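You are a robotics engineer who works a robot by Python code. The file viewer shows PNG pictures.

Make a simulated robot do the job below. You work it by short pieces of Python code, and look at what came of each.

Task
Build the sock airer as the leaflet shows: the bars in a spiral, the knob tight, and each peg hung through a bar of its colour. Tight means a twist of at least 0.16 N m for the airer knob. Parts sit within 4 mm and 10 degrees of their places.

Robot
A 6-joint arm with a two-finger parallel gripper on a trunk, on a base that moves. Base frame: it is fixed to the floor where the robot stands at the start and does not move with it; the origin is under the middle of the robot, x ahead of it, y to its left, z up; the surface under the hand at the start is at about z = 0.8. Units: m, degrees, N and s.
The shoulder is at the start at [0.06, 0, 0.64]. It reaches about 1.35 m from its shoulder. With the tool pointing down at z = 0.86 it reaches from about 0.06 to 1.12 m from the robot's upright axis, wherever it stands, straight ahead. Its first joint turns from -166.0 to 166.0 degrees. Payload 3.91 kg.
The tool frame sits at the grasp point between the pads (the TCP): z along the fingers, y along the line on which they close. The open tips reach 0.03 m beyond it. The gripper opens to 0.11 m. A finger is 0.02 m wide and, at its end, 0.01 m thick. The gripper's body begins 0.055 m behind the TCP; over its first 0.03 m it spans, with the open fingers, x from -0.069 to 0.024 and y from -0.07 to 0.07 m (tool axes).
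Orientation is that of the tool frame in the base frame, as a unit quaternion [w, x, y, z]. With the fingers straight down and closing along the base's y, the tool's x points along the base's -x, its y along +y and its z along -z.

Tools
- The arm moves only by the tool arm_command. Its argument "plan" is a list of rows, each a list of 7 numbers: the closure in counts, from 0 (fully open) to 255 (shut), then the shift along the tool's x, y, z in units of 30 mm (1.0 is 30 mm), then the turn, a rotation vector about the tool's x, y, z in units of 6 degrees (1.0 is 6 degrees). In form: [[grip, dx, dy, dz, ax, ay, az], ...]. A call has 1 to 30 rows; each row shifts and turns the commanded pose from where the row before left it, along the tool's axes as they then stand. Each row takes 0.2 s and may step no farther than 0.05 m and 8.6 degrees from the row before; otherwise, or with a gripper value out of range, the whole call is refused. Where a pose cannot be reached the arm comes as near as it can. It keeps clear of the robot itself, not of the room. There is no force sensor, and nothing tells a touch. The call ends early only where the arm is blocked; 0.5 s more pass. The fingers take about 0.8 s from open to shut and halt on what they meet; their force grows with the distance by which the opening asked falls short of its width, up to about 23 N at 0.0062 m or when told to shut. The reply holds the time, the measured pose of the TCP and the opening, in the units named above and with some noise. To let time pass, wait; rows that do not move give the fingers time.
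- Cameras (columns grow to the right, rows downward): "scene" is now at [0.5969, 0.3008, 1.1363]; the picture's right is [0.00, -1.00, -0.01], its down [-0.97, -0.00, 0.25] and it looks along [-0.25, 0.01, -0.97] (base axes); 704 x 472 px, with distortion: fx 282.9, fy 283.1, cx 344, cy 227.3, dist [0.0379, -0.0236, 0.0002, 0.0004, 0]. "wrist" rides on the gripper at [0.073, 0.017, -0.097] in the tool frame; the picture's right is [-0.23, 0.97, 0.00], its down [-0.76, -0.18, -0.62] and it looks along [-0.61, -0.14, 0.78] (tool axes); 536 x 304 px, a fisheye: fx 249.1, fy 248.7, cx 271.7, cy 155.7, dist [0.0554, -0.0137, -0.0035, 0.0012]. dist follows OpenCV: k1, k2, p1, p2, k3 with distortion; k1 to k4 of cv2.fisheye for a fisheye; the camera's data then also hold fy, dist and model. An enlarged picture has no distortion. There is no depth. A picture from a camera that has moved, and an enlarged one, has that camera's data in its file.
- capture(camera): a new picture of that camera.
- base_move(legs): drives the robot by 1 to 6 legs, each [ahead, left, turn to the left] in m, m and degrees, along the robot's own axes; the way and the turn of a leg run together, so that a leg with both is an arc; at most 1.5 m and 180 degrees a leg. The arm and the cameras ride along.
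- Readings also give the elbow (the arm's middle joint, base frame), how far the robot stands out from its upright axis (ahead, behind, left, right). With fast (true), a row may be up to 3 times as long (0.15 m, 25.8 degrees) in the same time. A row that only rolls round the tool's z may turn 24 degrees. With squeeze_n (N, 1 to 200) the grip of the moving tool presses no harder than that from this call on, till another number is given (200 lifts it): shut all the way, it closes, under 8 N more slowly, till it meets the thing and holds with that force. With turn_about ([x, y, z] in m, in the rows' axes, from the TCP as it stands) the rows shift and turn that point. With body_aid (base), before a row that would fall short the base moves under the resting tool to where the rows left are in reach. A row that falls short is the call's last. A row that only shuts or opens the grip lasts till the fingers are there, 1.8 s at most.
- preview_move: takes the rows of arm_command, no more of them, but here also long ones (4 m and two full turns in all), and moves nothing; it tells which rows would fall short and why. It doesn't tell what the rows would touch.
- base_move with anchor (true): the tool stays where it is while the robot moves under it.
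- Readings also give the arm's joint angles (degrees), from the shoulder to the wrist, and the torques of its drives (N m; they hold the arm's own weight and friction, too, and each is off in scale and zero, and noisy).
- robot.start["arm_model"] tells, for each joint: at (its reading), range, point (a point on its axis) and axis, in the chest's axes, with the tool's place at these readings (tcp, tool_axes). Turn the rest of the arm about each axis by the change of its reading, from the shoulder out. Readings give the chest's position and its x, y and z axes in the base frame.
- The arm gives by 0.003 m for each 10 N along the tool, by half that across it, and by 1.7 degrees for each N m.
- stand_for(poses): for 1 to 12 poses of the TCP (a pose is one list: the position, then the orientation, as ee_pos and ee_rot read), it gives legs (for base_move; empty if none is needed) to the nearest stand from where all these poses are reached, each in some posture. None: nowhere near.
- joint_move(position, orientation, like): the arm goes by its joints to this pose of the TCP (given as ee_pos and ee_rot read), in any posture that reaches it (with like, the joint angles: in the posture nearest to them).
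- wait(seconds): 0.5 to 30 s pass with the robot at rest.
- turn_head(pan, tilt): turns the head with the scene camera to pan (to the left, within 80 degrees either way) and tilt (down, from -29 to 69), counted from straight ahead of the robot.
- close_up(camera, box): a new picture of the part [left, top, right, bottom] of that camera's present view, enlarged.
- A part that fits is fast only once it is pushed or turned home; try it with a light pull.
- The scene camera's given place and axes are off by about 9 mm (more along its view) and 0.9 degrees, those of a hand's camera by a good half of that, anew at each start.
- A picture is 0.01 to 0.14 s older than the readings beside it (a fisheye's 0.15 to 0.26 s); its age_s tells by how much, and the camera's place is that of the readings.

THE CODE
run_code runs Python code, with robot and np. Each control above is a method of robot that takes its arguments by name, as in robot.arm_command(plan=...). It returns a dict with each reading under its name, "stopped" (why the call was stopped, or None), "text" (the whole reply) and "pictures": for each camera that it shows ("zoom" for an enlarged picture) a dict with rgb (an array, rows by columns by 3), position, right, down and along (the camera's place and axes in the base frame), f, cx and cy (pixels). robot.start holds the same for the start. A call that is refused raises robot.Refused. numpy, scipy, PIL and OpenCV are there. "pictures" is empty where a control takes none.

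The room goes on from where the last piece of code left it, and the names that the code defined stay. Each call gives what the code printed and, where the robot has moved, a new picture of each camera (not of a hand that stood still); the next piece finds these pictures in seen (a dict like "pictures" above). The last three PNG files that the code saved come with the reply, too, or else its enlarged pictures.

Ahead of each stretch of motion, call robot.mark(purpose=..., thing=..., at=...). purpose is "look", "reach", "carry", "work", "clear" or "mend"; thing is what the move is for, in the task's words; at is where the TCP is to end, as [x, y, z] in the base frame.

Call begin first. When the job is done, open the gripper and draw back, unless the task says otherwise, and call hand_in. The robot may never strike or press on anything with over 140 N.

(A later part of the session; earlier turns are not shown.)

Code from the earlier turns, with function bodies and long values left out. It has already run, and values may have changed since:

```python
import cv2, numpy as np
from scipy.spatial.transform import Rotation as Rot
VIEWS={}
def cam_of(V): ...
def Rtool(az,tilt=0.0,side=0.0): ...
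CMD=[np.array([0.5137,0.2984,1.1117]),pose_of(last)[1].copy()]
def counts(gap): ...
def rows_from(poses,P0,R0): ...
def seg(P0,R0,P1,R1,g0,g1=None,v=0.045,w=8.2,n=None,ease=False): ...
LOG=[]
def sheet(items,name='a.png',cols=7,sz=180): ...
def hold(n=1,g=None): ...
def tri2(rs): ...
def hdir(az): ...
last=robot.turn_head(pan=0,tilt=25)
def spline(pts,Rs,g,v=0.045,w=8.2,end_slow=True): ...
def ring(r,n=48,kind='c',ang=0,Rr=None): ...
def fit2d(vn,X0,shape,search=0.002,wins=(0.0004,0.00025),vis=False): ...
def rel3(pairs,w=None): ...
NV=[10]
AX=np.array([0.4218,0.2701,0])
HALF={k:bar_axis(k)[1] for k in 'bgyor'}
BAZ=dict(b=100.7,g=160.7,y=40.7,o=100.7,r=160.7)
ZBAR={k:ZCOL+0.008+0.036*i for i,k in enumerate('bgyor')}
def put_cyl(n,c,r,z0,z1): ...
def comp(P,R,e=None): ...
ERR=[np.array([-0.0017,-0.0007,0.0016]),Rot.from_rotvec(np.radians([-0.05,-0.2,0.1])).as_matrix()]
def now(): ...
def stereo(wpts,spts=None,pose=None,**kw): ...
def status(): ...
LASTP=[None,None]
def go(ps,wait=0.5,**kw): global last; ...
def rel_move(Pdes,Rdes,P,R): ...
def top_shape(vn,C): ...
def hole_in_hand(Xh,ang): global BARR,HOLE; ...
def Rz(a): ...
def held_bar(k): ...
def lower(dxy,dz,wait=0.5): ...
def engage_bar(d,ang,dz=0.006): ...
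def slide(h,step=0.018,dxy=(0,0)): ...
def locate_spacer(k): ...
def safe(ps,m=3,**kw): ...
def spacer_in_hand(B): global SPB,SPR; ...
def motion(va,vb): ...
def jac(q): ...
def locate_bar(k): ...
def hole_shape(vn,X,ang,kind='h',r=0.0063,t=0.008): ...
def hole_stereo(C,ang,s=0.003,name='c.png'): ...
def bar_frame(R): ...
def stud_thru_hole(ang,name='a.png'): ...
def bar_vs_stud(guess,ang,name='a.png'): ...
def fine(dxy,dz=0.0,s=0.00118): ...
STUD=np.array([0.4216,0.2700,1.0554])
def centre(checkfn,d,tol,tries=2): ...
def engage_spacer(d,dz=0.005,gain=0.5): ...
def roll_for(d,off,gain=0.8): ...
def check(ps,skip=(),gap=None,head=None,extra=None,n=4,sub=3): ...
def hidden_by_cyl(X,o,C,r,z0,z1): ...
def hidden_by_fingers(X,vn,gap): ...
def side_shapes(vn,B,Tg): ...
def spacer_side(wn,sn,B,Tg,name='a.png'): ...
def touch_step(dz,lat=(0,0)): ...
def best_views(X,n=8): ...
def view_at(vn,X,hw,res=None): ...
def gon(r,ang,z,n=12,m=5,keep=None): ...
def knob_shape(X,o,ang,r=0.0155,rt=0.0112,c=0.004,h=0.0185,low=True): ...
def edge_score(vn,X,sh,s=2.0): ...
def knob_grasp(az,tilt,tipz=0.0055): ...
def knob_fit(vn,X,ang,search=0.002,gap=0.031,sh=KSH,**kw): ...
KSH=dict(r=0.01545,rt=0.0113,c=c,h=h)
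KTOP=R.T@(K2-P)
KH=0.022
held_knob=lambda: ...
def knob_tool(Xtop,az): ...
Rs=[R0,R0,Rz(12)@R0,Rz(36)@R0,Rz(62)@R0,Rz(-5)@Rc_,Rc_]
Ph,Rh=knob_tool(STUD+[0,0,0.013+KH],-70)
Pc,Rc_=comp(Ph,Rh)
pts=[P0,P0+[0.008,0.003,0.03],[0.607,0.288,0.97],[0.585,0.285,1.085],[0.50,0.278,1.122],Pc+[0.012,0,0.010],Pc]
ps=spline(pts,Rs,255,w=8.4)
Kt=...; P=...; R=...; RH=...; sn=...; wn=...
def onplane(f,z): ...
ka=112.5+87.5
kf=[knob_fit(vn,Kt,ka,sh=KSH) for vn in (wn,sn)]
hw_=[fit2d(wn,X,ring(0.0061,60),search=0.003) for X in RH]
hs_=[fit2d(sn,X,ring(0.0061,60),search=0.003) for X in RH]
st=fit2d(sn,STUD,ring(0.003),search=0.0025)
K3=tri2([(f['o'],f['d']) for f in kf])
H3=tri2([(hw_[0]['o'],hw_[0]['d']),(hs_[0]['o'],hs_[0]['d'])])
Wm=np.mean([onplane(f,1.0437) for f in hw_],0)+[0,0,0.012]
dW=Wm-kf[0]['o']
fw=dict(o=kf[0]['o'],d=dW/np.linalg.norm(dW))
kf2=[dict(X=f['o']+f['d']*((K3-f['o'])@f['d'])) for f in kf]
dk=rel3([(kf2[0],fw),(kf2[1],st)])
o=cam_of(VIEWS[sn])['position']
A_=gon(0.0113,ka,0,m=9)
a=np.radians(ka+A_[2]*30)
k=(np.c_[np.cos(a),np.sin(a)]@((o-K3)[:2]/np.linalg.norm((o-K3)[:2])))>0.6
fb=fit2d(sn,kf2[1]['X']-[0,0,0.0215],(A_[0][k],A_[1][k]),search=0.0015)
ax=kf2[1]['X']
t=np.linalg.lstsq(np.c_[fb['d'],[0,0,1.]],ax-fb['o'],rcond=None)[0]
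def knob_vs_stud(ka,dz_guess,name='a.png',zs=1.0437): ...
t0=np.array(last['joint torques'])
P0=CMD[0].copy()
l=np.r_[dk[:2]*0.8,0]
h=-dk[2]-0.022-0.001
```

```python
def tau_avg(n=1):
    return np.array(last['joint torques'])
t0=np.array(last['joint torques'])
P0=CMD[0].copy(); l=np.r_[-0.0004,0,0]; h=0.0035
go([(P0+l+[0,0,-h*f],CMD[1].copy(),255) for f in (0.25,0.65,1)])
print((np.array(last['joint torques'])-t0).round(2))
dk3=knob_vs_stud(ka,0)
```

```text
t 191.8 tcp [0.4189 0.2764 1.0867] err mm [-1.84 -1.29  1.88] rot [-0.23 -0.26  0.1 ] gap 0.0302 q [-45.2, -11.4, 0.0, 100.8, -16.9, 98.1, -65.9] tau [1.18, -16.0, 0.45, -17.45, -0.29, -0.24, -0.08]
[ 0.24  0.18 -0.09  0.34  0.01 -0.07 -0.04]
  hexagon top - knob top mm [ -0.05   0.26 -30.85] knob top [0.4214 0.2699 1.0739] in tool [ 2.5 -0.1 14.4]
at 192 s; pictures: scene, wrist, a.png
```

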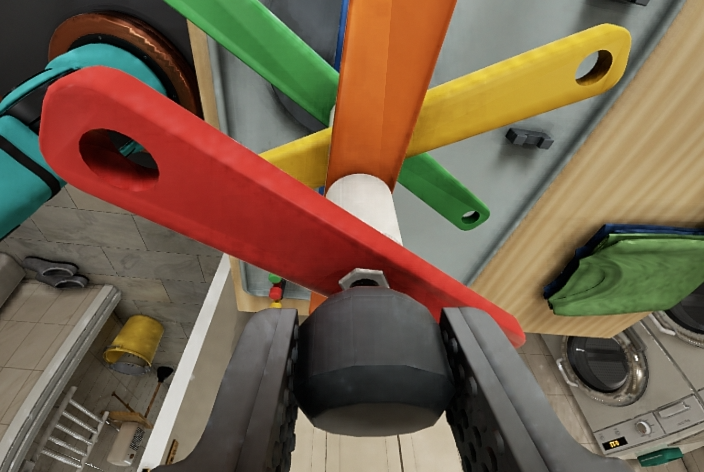

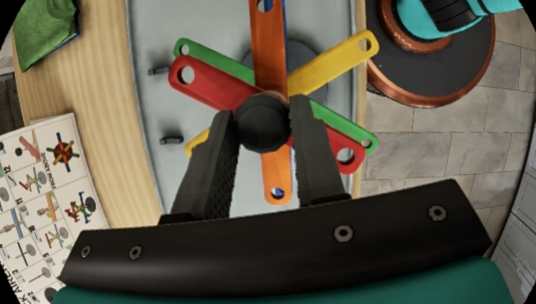

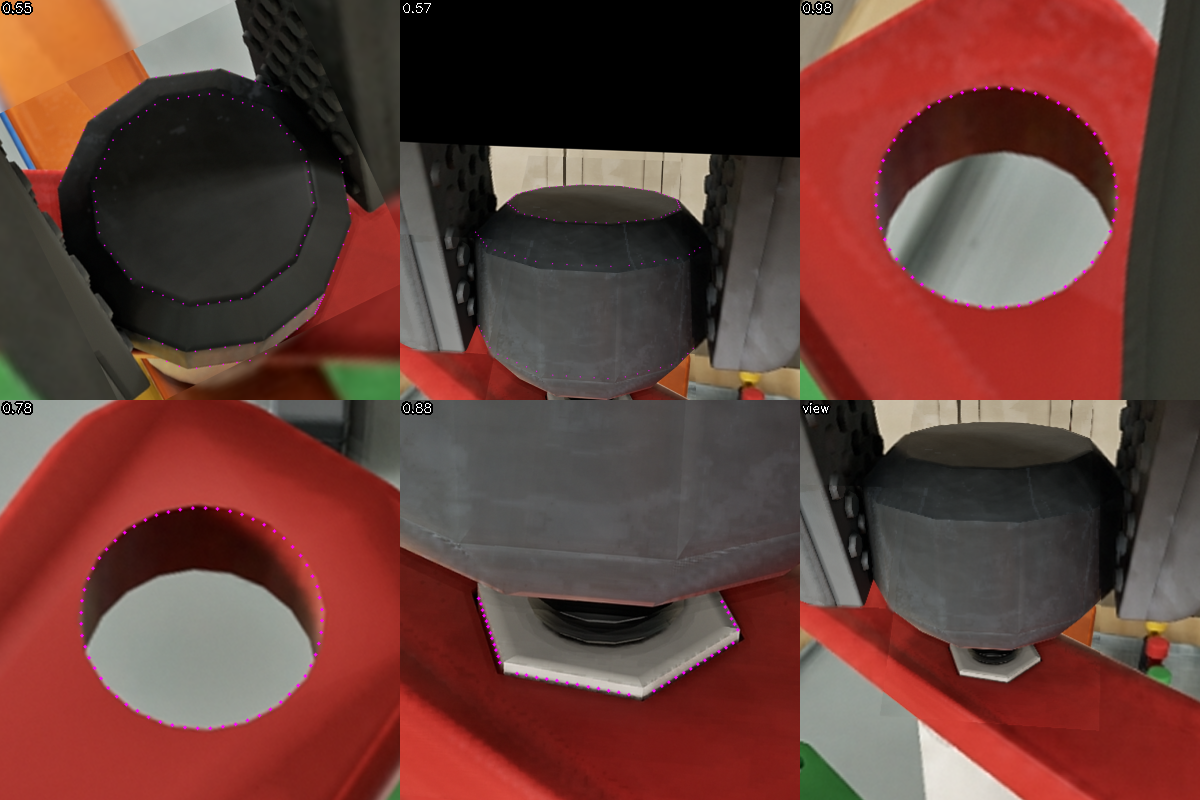

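```python
t0=np.array(last['joint torques'])
P0=CMD[0].copy(); h=0.003
go([(P0+[0,0,-h*f],CMD[1].copy(),255) for f in (0.4,0.8,1)])
print((np.array(last['joint torques'])-t0).round(2))
dk4=knob_vs_stud(ka,0)
```

```text
t 193.0 tcp [0.4191 0.2766 1.0848] err mm [-1.63 -1.    2.96] rot [-0.14 -0.22  0.09] gap 0.0302 q [-45.2, -11.5, 0.0, 101.1, -16.8, 97.9, -65.9] tau [1.56, -15.56, 0.36, -16.36, -0.27, 0.03, -0.08]
[ 0.38  0.44 -0.09  1.09  0.02  0.27  0.  ]
  hexagon top - knob top mm [  0.16   0.03 -28.82] knob top [0.4216 0.2702 1.0718] in tool [ 2.4 -0.1 14.5]
at 193 s; pictures: scene, wrist, a.png
```

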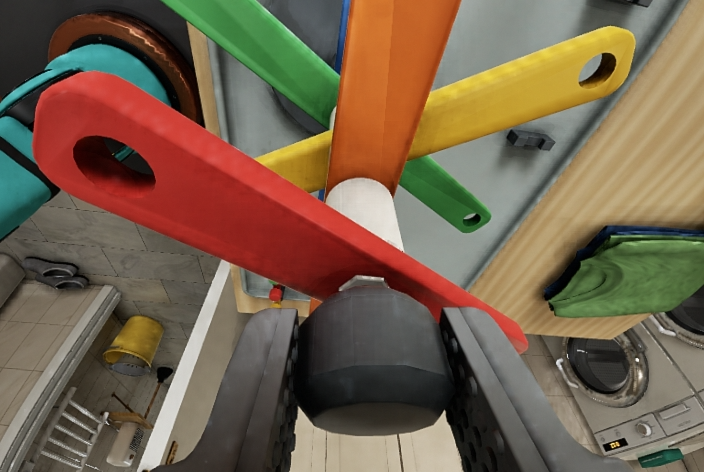

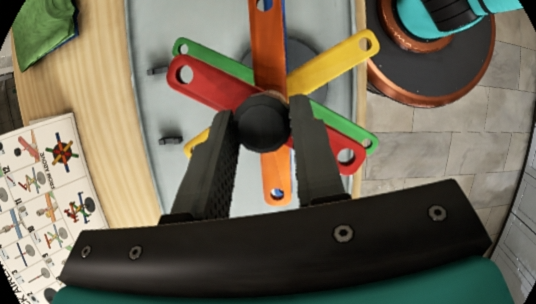

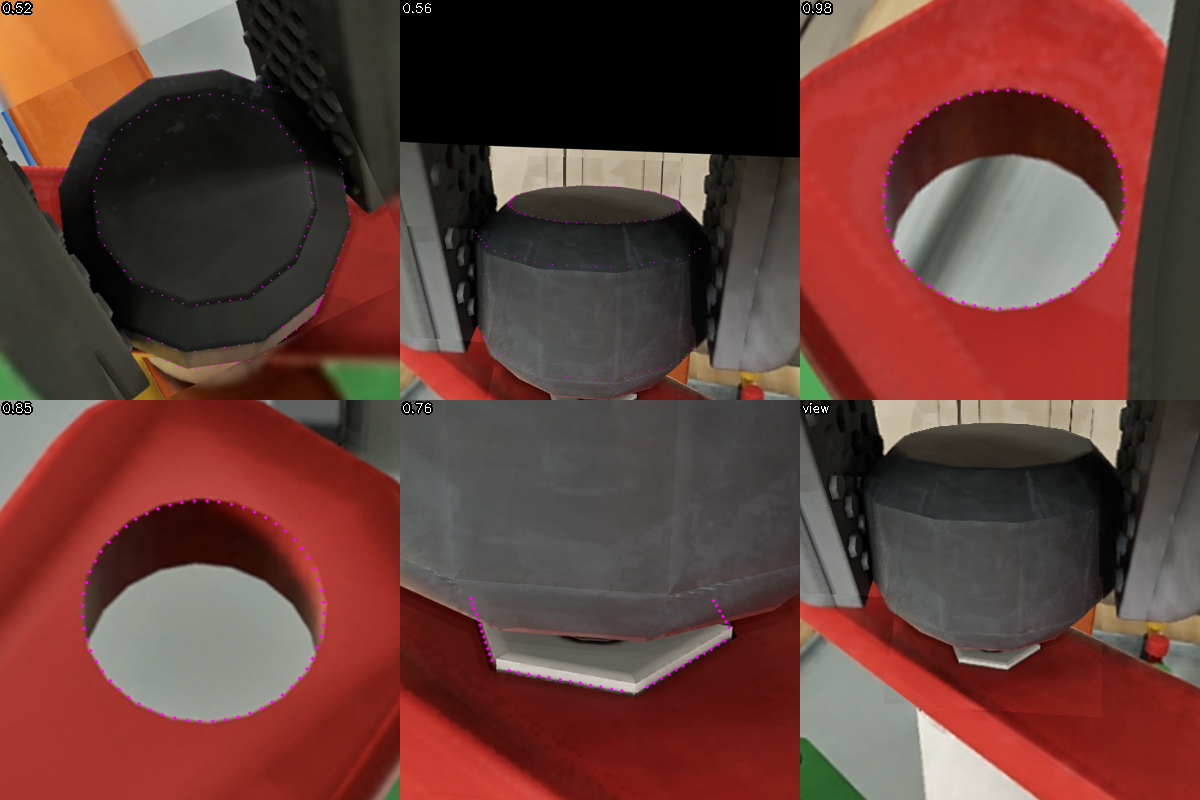

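```python
def twist(deg,pitch,step,extra=0.0,Kt=KTOP,g=255):
    """poses that turn the hand clockwise (seen from above) about the upright axis through the tool point Kt"""
    P0,R0=CMD[0].copy(),CMD[1].copy(); E=ERR[1]; Rt=E@R0; r=Rt@Kt; n=int(np.ceil(abs(deg)/step)); out=[]
    for i in range(1,n+1):
        th=deg*i/n; Q=Rz(-th)
        out.append((P0+r-Q@r-[0,0,pitch*th/360+extra*min(1,i/2)],E.T@Q@Rt,g))
    return out
print(Rot.from_matrix(ERR[1]).as_rotvec(degrees=True))
ps=twist(236,0.002,8.2,extra=0.0004)
if safe(ps,m=3,gap=0.031):
    robot.mark(purpose='work', thing='knob', at=(ps[-1][0]+ERR[0]).tolist())
    t0=np.array(last['joint torques'])
    go(ps)
    ka-=236
    dk5=knob_vs_stud(ka,0)
```

```text
[ 0.05 -0.1   0.2 ]
  clearance [(('finger', 'barr'), (7.7, 26)), (('finger', 'stud'), (9.7, 21)), (('finger', 'post'), (11.5, 20)), (('finger', 'sp4'), (16.2, 24))]
  rows 29 q min [-44. -20.   0.  97. -15.  75. -59.] max [-28.  -7.   0. 109.  18. 108. 159.]
t 199.8 tcp [0.4168 0.263  1.0837] err mm [-1.28 -2.7   3.62] rot [ 0.22 -0.31  0.21] gap 0.0302 q [-33.6, -20.5, 0.0, 108.3, 6.5, 74.9, 158.9] tau [0.75, -6.27, 0.34, -15.89, 0.16, -0.21, -0.03]
  hexagon top - knob top mm [ -0.03   0.24 -26.75] knob top [0.421  0.2684 1.071 ] in tool [ 2.5  0.3 14.3]
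at 200 s; pictures: scene, wrist, a.png
```

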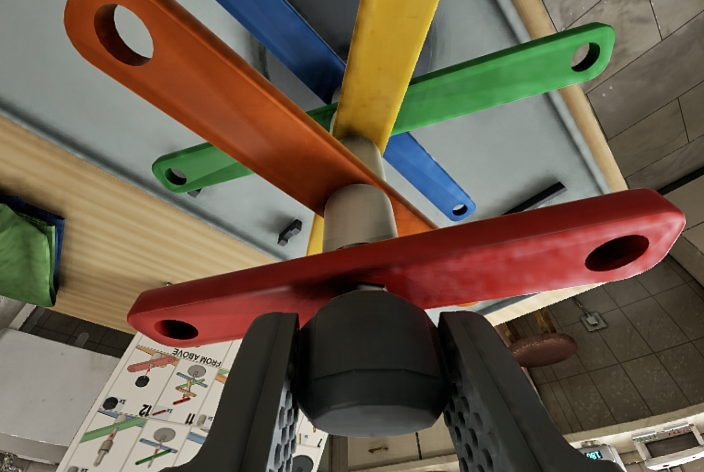

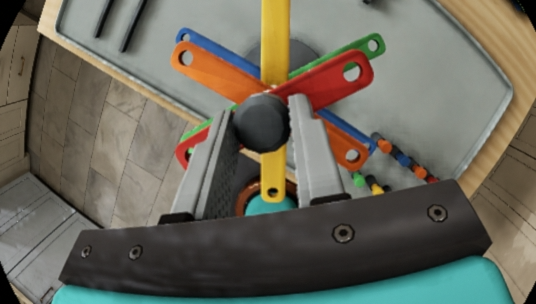

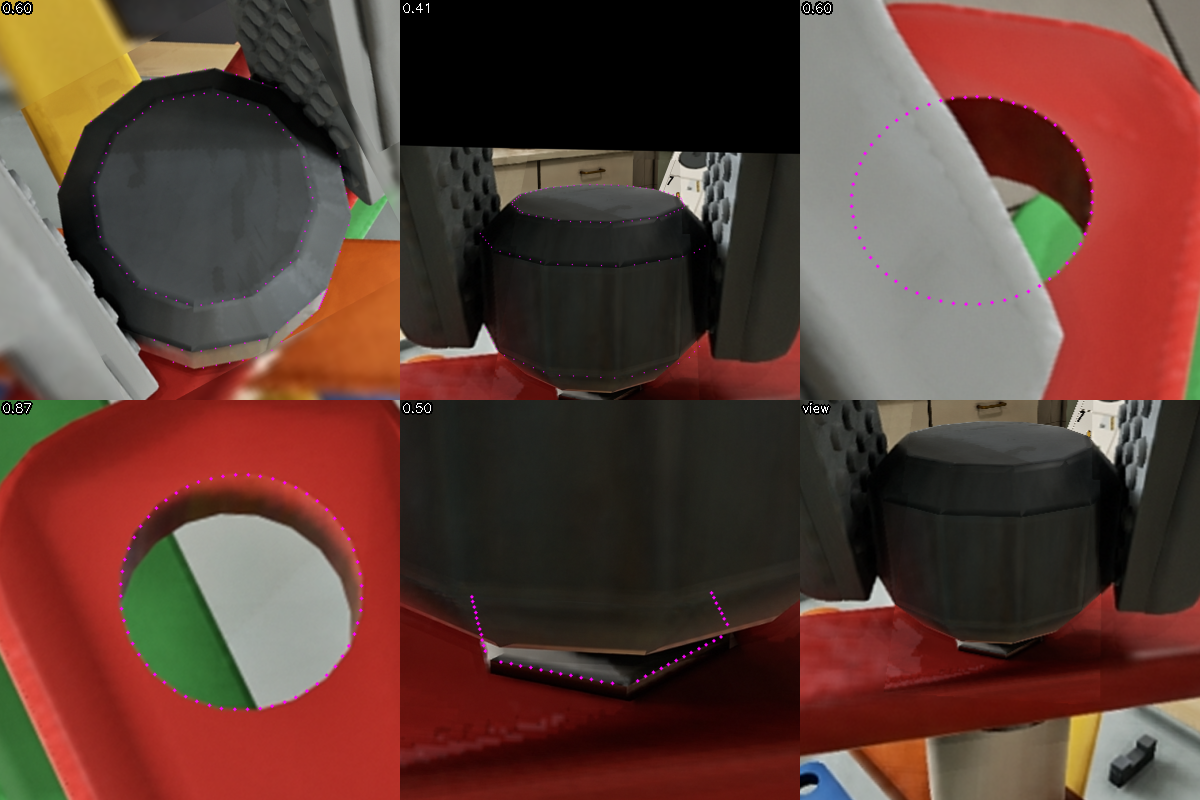

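```python
P,R=now(); Kt=P+R@KTOP; print(Kt)
GO=counts(0.042)
azn=-70-236
Pu=np.array([0.4215,0.2696,Kt[2]+0.0115]); Ru=Rtool(azn,0)
Pc,Rc_=rel_move(Pu,Ru,P,R)
ps0=seg(*CMD,Pc,Rc_,GO,n=3)
def roll(P0,R0,deg,dz,g,step=24.0):
    n=int(np.ceil(abs(deg)/step-1e-9))
    return [(P0+R0[:,2]*dz*i/n,R0@Rot.from_euler('z',deg*i/n,degrees=True).as_matrix(),g) for i in range(1,n+1)]
ps1=roll(Pc,Rc_,-330,0,GO)
put_cyl('knob',Kt,0.016,Kt[2]-0.0225,Kt[2]) if False else None
print(check(ps0+ps1,gap=0.042)); print(robot.preview_move(plan=rows_from(ps0+ps1,*CMD))['text'])
```

```text
[0.4213 0.2683 1.071 ]
  clearance [(('finger', 'barr'), (7.6, 0)), (('finger', 'post'), (14.9, 2)), (('finger', 'stud'), (15.5, 0)), (('finger', 'sp4'), (17.8, 2))]
  rows 17 q min [ -37.  -18.    0.  102.   -0.   80. -167.] max [-35. -13.   0. 106.   4.  91. 163.]
7.6
every row is in reach
at 200 s; pictures: scene, wrist
```

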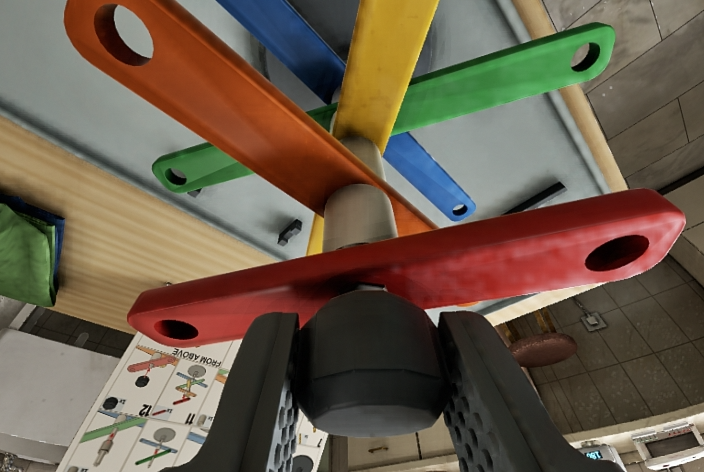

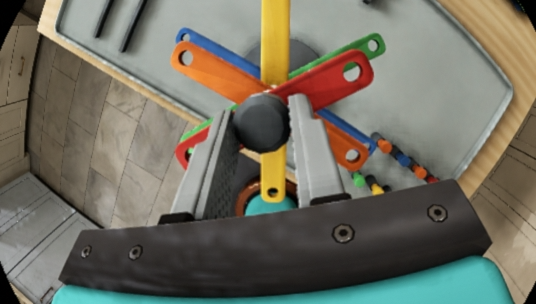

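```python
robot.mark(purpose='reach', thing='knob', at=Pu.tolist())
go(hold(1,GO)+ps0+ps1)
def tower(ka,name='a.png',gap=0.042,Kg=None):
    P,R=now(); Kt=Kg if Kg is not None else np.r_[0.4215,0.27,P[2]-0.0115]
    wn,sn,P,R=stereo([Kt]+RH,[Kt,Kt-[0,0,0.012],Kt-[0,0,0.027]]+RH,pose=(P,R))
    kf=[knob_fit(vn,Kt,ka,sh=KSH,search=0.003,gap=gap) for vn in (wn,sn)]; K3=tri2([(f['o'],f['d']) for f in kf])
    it=[(f"{f['inl']:.2f}",f['vis']) for f in kf]; out=[]
    for X in RH:
        fs=[fit2d(vn,X+np.r_[(K3-Kt)[:2],0],ring(0.0061,60),search=0.003) for vn in (wn,sn)]; it+=[(f"{f['inl']:.2f}",f['vis']) for f in fs]
        H=tri2([(f['o'],f['d']) for f in fs]); out.append(H); print('  hole',H,[round(f['inl'],2) for f in fs],'planes',[onplane(f,1.0437)[:2] for f in fs])
    sheet(it+[('view',view_at(sn,K3-[0,0,0.018],0.028)),('view',view_at(wn,K3-[0,0,0.018],0.028))],name,cols=4,sz=340)
    print('  knob top',K3,'in tool',(R.T@(K3-P)*1000).round(2),'TCP',P)
    return K3,out,P,R
K4,Hs,P,R=tower(ka)
```

```text
t 204.9 tcp [0.4215 0.2702 1.0806] err mm [-1.32 -2.12  1.69] rot [ 0.17 -0.05  0.28] gap 0.042 q [-36.9, -13.7, 0.0, 102.3, 0.0, 91.6, -167.2] tau [1.01, -13.64, 0.44, -17.64, 0.03, -0.24, -0.01]
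  hole [0.3671 0.2885 1.0444] [0.6, 0.95] planes [array([0.3664, 0.2886]), array([0.367, 0.289])]
  hole [0.4752 0.2491 1.0417] [0.87, 0.45] planes [array([0.4754, 0.2498]), array([0.472 , 0.2488])]
  knob top [0.4205 0.2694 1.0708] in tool [-1.16  0.32  9.74] TCP [0.4215 0.2702 1.0806]
at 205 s; pictures: scene, wrist, a.png
```

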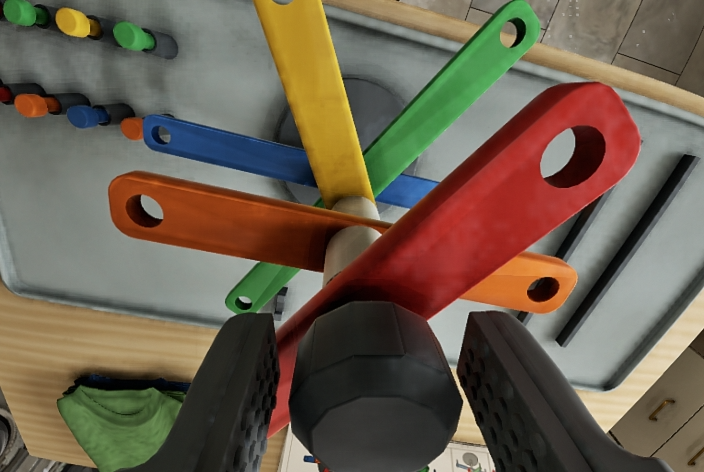

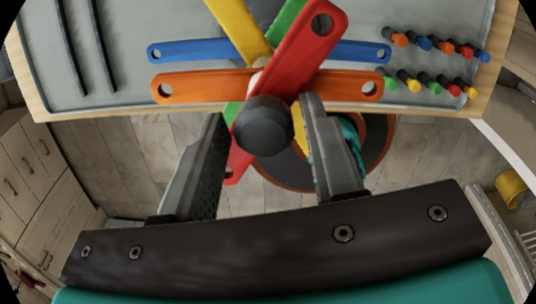

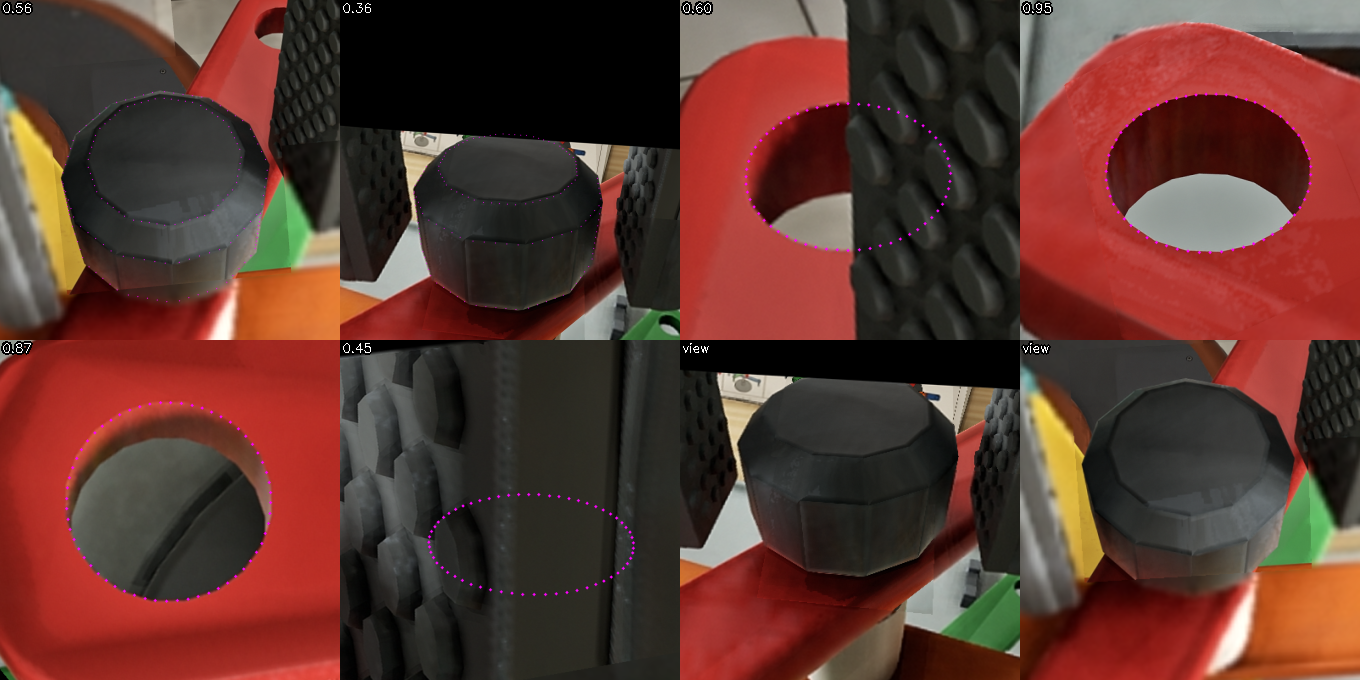

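```python
d=np.r_[(K4-P)[:2]*0.8,0.0010]
Pn=CMD[0]+d; Rn=CMD[1].copy()
ps=[(Pn,Rn,GO),(Pn,Rn,255)]
ps2=roll(Pn,Rn,330,0.0016,255)
robot.mark(purpose='work', thing='knob', at=(P+d).tolist())
go(ps,wait=0); tA=np.array(last['joint torques'])
try:
    go(ps2)
except robot.Refused as e:
    print('refused',e)
ka-=330
K5,Hs5,P,R=tower(ka,gap=0.032)
```

```text
t 205.7 tcp [0.4212 0.2694 1.0817] err mm [-0.79 -2.25  1.84] rot [ 0.16 -0.02  0.24] gap 0.03 q [-36.9, -13.8, 0.0, 102.2, 0.0, 91.8, -167.1] tau [0.44, -14.03, 0.35, -19.06, 0.24, -0.48, -0.08]
t 209.6 tcp [0.4208 0.2693 1.0807] err mm [-1.19 -2.4   2.39] rot [ 0.13 -0.46  0.01] gap 0.03 q [-37.0, -13.9, 0.0, 102.5, -0.3, 91.3, 163.2] tau [-0.13, -13.17, 0.3, -17.41, 0.57, -0.25, -0.09]
  hole [0.3673 0.2886 1.0444] [0.62, 0.98] planes [array([0.3663, 0.2885]), array([0.3673, 0.2891])]
  hole [0.4754 0.25   1.0442] [0.82, 0.95] planes [array([0.4756, 0.2494]), array([0.4756, 0.2505])]
  knob top [0.4209 0.2693 1.0704] in tool [ 0.09 -0.03 10.23] TCP [0.4208 0.2693 1.0807]
at 210 s; pictures: scene, wrist, a.png
```

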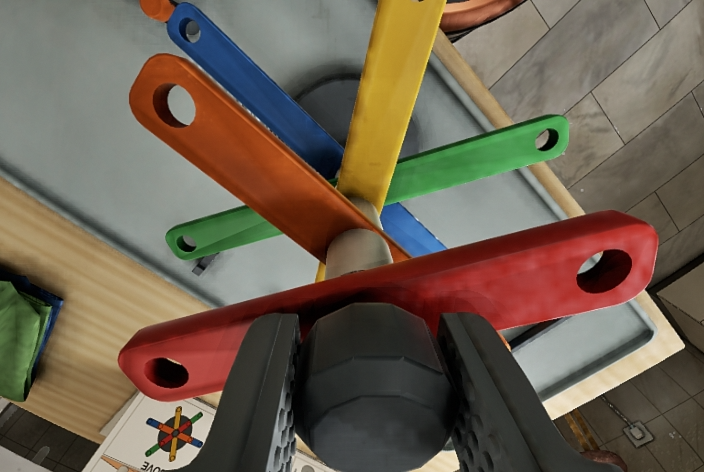

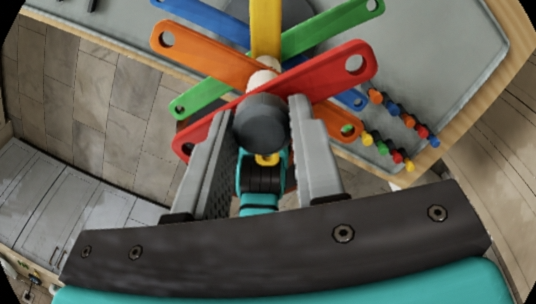

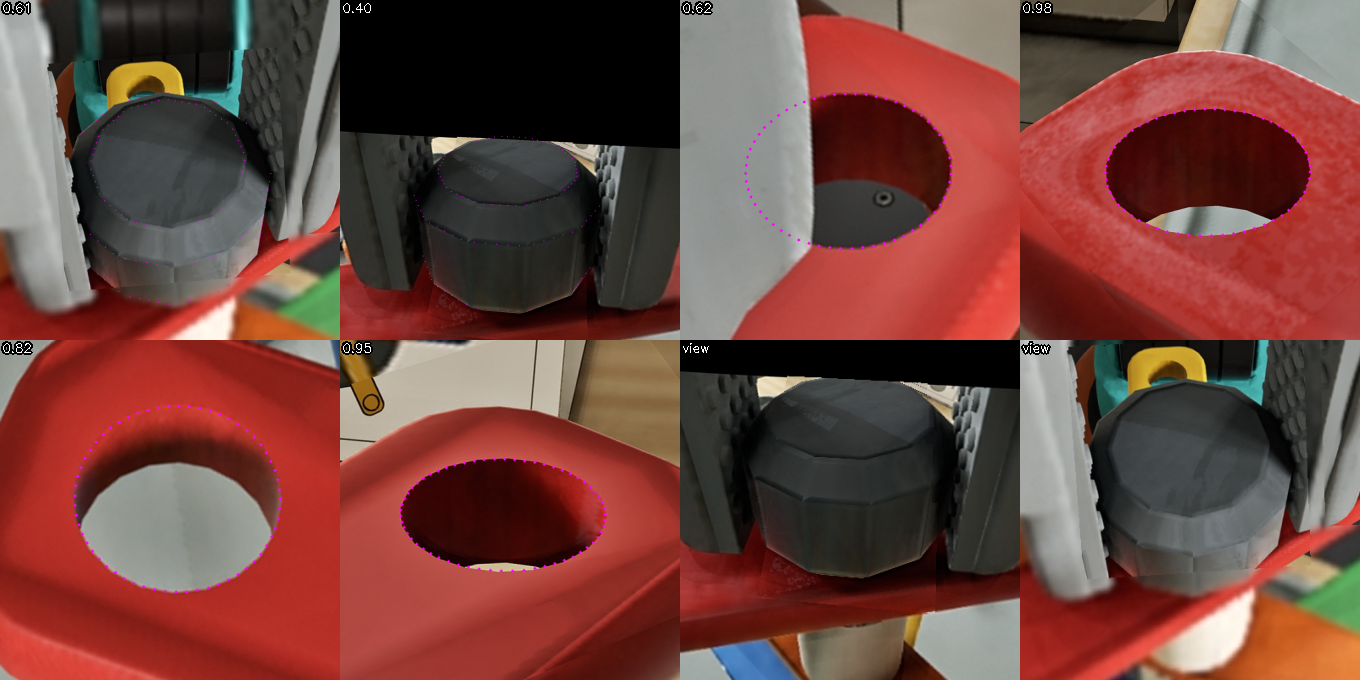

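```python
def knob_height(ka,name='a.png'):
    P,R=now(); Kt=np.r_[P[:2],P[2]-0.0103]
    wn,sn,P,R=stereo([Kt]+RH,[Kt,Kt-[0,0,0.012]]+RH,pose=(P,R))
    return knob_height_from(wn,sn,Kt,ka,name)
def knob_height_from(wn,sn,Kt,ka,name='a.png'):
    kf=[knob_fit(vn,Kt,ka,sh=KSH,search=0.003) for vn in (wn,sn)]; K3=tri2([(f['o'],f['d']) for f in kf])
    hs=[fit2d(sn,X+[-0.0004,-0.0007,0.0005],ring(0.0061,60),search=0.003) for X in RH]
    hw=fit2d(wn,RH[1]+[-0.0004,-0.0007,0.0005],ring(0.0061,60),search=0.003)
    zs=np.linspace(1.040,1.049,181); sp=np.array([np.linalg.norm(onplane(hs[0],z)-onplane(hs[1],z)) for z in zs]); z=zs[np.abs(sp-0.1162).argmin()]
    a,b=onplane(hs[0],z),onplane(hs[1],z); H1=tri2([(f['o'],f['d']) for f in (hw,hs[1])])
    az=np.degrees(np.arctan2(*(a-b)[[1,0]]))
    print('  knob top over bar: %.2f mm (by spacing) %.2f mm (stereo) | bar az %.2f centre'%((K3[2]-z)*1000,(K3[2]-H1[2])*1000,az),(a+b)/2,[round(f['inl'],2) for f in kf+hs+[hw]])
    return K3[2]-z,az
h1=knob_height_from('W%d'%NV[0],'S%d'%NV[0],K5,ka)
def stroke(deg=330,back=330,pitch=0.00125,wait=0.5):
    P0,R0=CMD[0].copy(),CMD[1].copy()
    b=roll(P0,R0,-back,0,GO); Pb,Rb=b[-1][:2]
    robot.mark(purpose='work', thing='knob', at=(P0+ERR[0]).tolist())
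    go(hold(1,GO)+b+[(Pb,Rb,GO),(Pb,Rb,255)],wait=0)
    go(roll(Pb,Rb,deg,pitch*deg/360,255),wait=wait)
stroke(); ka-=330
h2=knob_height(ka)
```

```text
knob top over bar: 27.48 mm (by spacing) 26.37 mm (stereo) | bar az 160.41 centre [0.4218 0.2703 1.0431] [0.59, 0.51, 0.98, 0.95, 0.83]
t 213.9 tcp [0.4206 0.2698 1.0798] err mm [-1.45 -1.9   1.56] rot [ 0.26 -0.25  0.26] gap 0.0312 q [-36.9, -13.9, 0.0, 102.5, -0.1, 91.3, -167.1] tau [0.02, -12.97, 0.27, -17.39, 0.44, -0.5, -0.01]
t 217.7 tcp [0.421  0.2688 1.0793] err mm [-1.04 -2.86  2.13] rot [ 0.16 -0.15  0.11] gap 0.0312 q [-36.9, -13.9, 0.0, 102.6, -0.1, 91.3, 163.0] tau [-0.34, -13.35, 0.26, -17.82, 0.45, -0.11, -0.06]
  knob top over bar: 26.39 mm (by spacing) 25.27 mm (stereo) | bar az 160.23 centre [0.4217 0.2698 1.0434] [0.6, 0.55, 1.0, 0.92, 0.83]
at 218 s; pictures: scene, wrist, 1382_zoom.png, 1383_zoom.png, 1384_zoom.png
```

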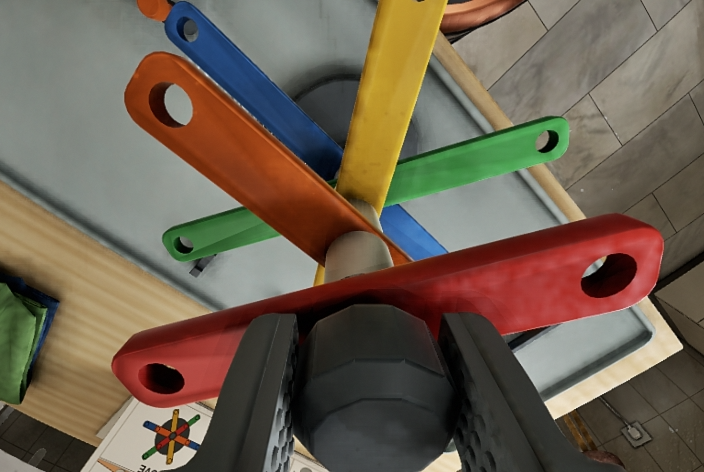

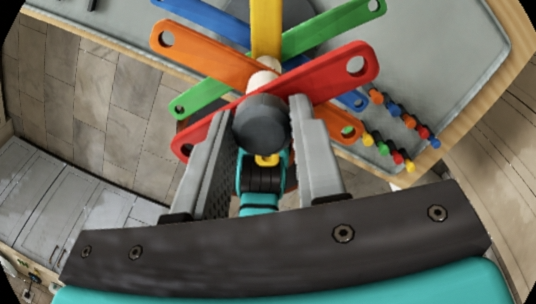

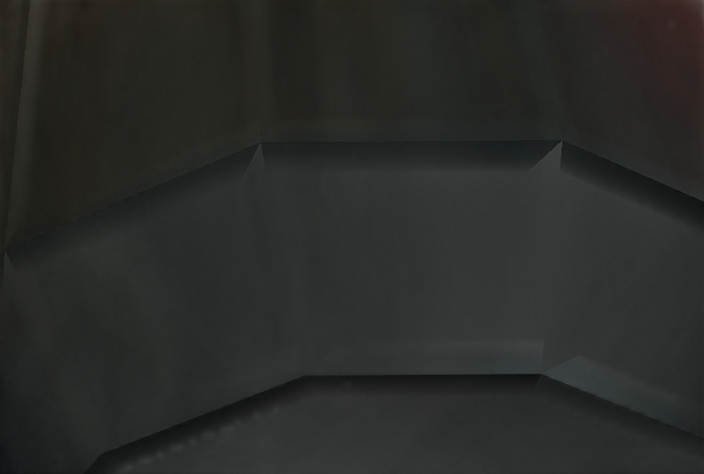

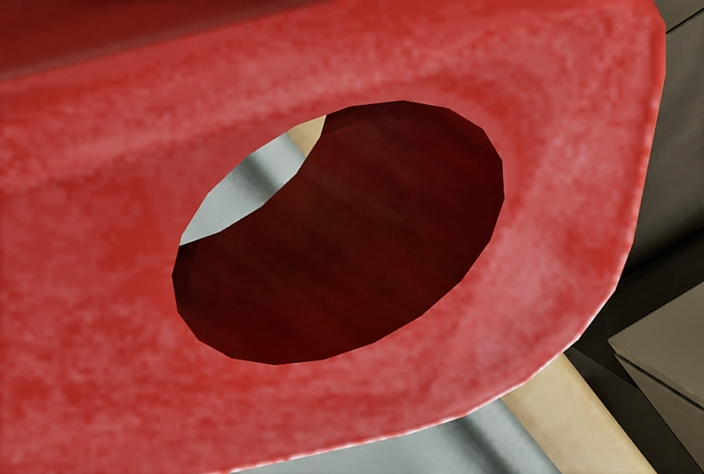

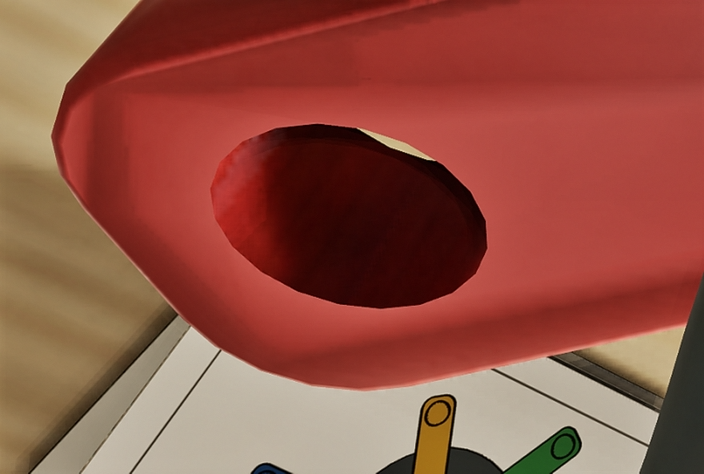

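```python
def knob_angle(vn,Kt,ka):
    sc=[(knob_fit(vn,Kt,ka+da,sh=KSH,search=0.0015)['inl'],da) for da in range(-14,16,2)]
    return sorted(sc)[::-1][:3]
P,R=now(); Kt=np.r_[P[:2],P[2]-0.0103]
print(knob_angle('S%d'%NV[0],Kt,ka),knob_angle('W%d'%NV[0],Kt,ka))
print(knob_angle('S%d'%(NV[0]-1),K5,ka),knob_angle('W%d'%(NV[0]-1),K5,ka))
print(LOG[-1])
sheet([(vn,view_at(vn,Kt-[0,0,0.01],0.025)) for vn in ('S%d'%(NV[0]-1),'S%d'%NV[0],'W%d'%(NV[0]-1),'W%d'%NV[0])],cols=2,sz=500)
```

```text
[(0.5471698113207547, 0), (0.5188679245283019, -2), (0.46226415094339623, 2)] [(0.6, 0), (0.5230769230769231, -2), (0.5190839694656488, 2)]
[(0.5283018867924528, -2), (0.5094339622641509, 0), (0.5, 2)] [(0.5923076923076923, 0), (0.549618320610687, 2), (0.5384615384615384, -2)]
time_s: 217.2
ee_pos: [0.4212, 0.2691, 1.0789]
ee_rot: [0.0, 0.892, 0.452, -0.001]
finger_gap: 0.0312
joint angles: [-36.9, -13.9, 0.0, 102.6, -0.1, 91.3, 163.0]
joint torques: [0.2, -14.13, 0.55, -17.76, 0.33, -0.22, -0.14]
elbow: [-0.0172, -0.0583, 1.229]
joints allow a turn about the tool's z of: [10.0, -330.0]
robot x, y, heading: [0.0021, -0.0002, -0.1]
stands out: [0.504, 0.305, 0.342, 0.305]
chest position: [0.0606, -0.0004, 0.6395]
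chest axes: [[1.0, 0.0, -0.0018], [0.0, 1.0, -0.0003], [0.0018, 0.0003, 1.0]]
head pan, tilt: [0.0, 25.0]
at 218 s; pictures: a.png
```

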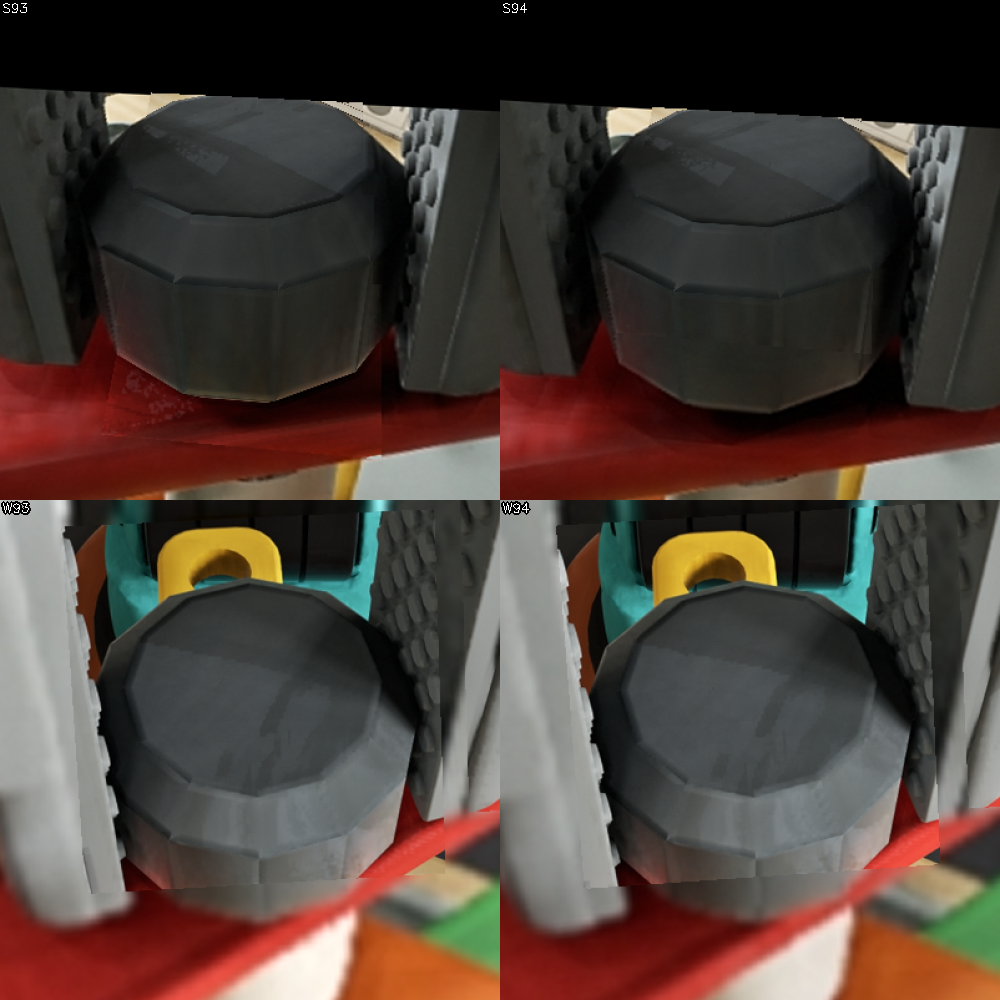

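```python
stroke(); ka-=330
h3=knob_height(ka); sheet([(vn,view_at(vn,LASTP[0]-[0,0,0.02],0.03)) for vn in ('S%d'%NV[0],'W%d'%NV[0])],sz=450)
```

```text
t 222.2 tcp [0.4209 0.2696 1.0786] err mm [-1.1  -2.11  1.44] rot [ 0.13 -0.14  0.46] gap 0.0301 q [-36.9, -13.9, 0.0, 102.6, -0.1, 91.4, -167.2] tau [0.31, -13.14, 0.58, -17.61, 0.29, -0.35, -0.04]
t 226.0 tcp [0.4207 0.2695 1.0775] err mm [-1.3  -2.13  1.49] rot [ 0.13 -0.27 -0.05] gap 0.0301 q [-36.9, -13.9, 0.0, 102.8, -0.1, 91.1, 163.2] tau [0.08, -12.67, 0.35, -18.27, 0.71, -0.55, -0.07]
  knob top over bar: 25.21 mm (by spacing) 24.17 mm (stereo) | bar az 160.22 centre [0.4216 0.2706 1.0428] [0.6, 0.44, 0.78, 0.98, 0.78]
at 226 s; pictures: scene, wrist, a.png
```

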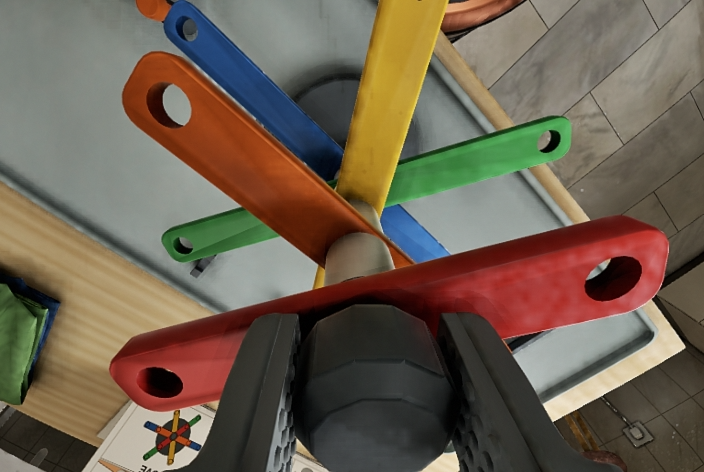

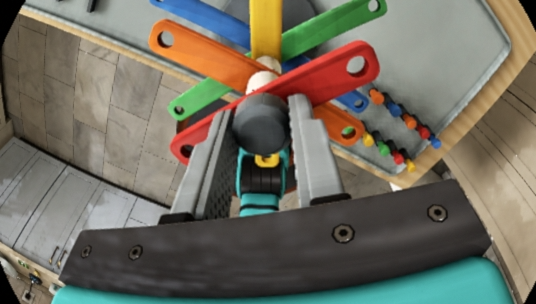

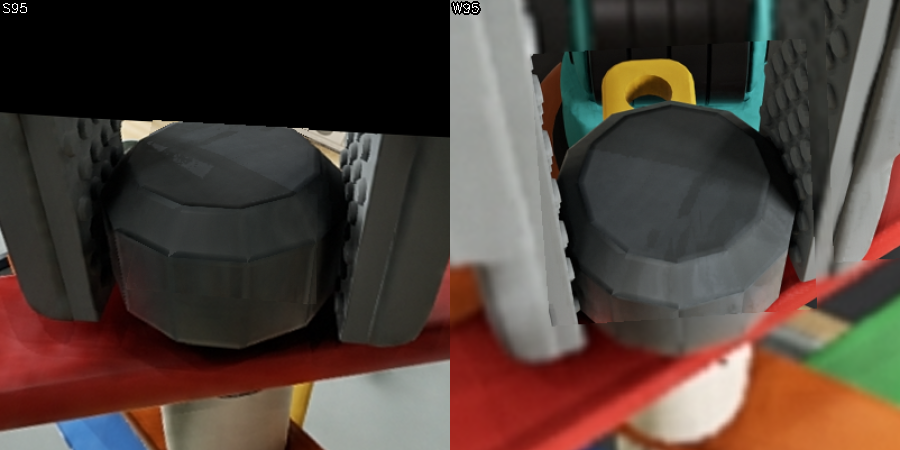

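```python
def feel(maxdeg,step=24,thr=0.12,pitch=0.00125,t0=-0.07):
    done=0
    while done<maxdeg-1e-6:
        s=min(step,maxdeg-done)
        go(roll(CMD[0].copy(),CMD[1].copy(),s,pitch*s/360,255),wait=0); done+=s
        if abs(last['joint torques'][6]-t0)>thr: print('  resistance after',done); return done,True
    return done,False
stroke(deg=258,wait=0); ka-=258
dn,hit=(0,True) if abs(last['joint torques'][6]+0.07)>0.12 else feel(72)
ka-=dn
last=robot.wait(seconds=0.5); status()
if dn==72: h4=knob_height(ka)
sheet([(vn,view_at(vn,LASTP[0]-[0,0,0.02],0.03)) for vn in ('S%d'%NV[0],'W%d'%NV[0])],sz=450)
```

```text
t 230.7 tcp [0.4212 0.2699 1.0778] err mm [-0.78 -1.78  1.77] rot [ 0.22 -0.13  0.39] gap 0.0302 q [-36.9, -13.9, 0.0, 102.8, 0.0, 91.2, -167.3] tau [0.95, -12.9, 0.62, -18.02, 0.19, -0.32, -0.08]
t 233.6 tcp [0.42   0.2698 1.0767] err mm [-1.96 -1.85  1.56] rot [ 0.08 -0.14  0.54] gap 0.0307 q [-37.0, -13.9, 0.0, 102.9, -0.1, 91.1, 90.7] tau [0.49, -13.35, 0.42, -18.08, 0.31, -0.66, 0.11]
t 234.1 tcp [0.4201 0.2695 1.0767] err mm [-1.85 -2.11  1.61] rot [ 0.12 -0.11  0.5 ] gap 0.0306 q [-36.9, -13.9, 0.0, 102.9, -0.1, 91.1, 90.7] tau [1.38, -12.74, 0.29, -17.87, -0.16, -0.45, 0.14]
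at 234 s; pictures: scene, wrist, a.png
```

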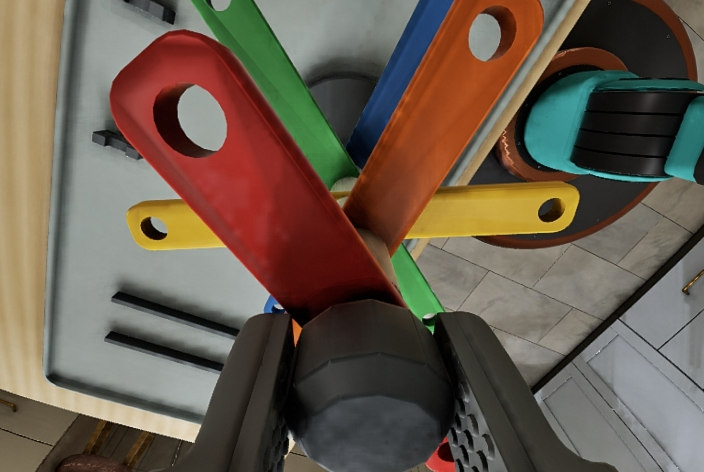

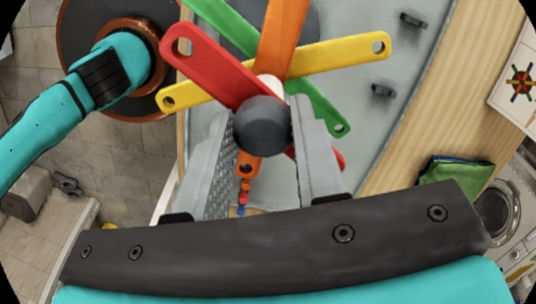

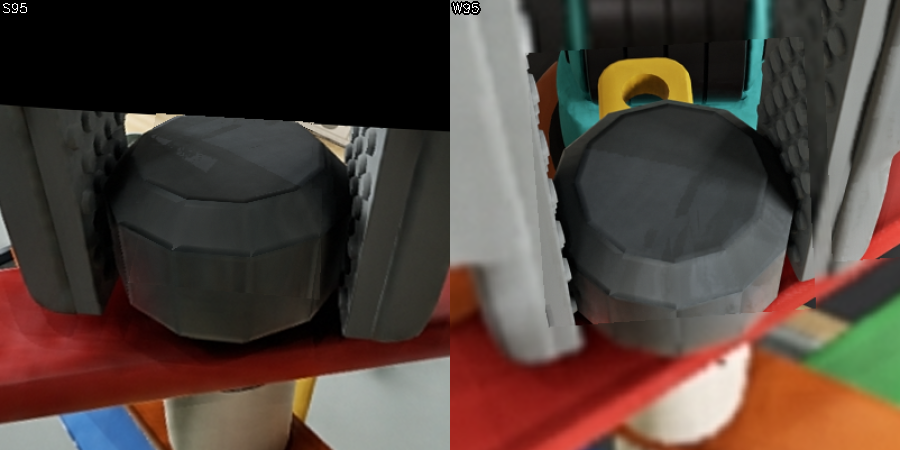

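```python
r=robot.capture(camera='scene'); print([k for k in r.keys()])
def HOLES(ax=None,daz=0):
    ax=AX[:2] if ax is None else ax
    return {k+str(i):np.r_[ax+s*HALF[k]*hdir(BAZ[k]+daz)[:2],ZBAR[k]] for k in 'bgyor' for i,s in enumerate((1,-1))}
H0=HOLES()
wn,sn,P,R=stereo(list(H0.values()))
sheet([(f'{vn} {k}',view_at(vn,X,0.025)) for vn in (wn,sn) for k,X in H0.items()],cols=5,sz=270)
```

```text
['stopped', 'text', 'taken', 'pictures']
at 234 s; pictures: a.png
```

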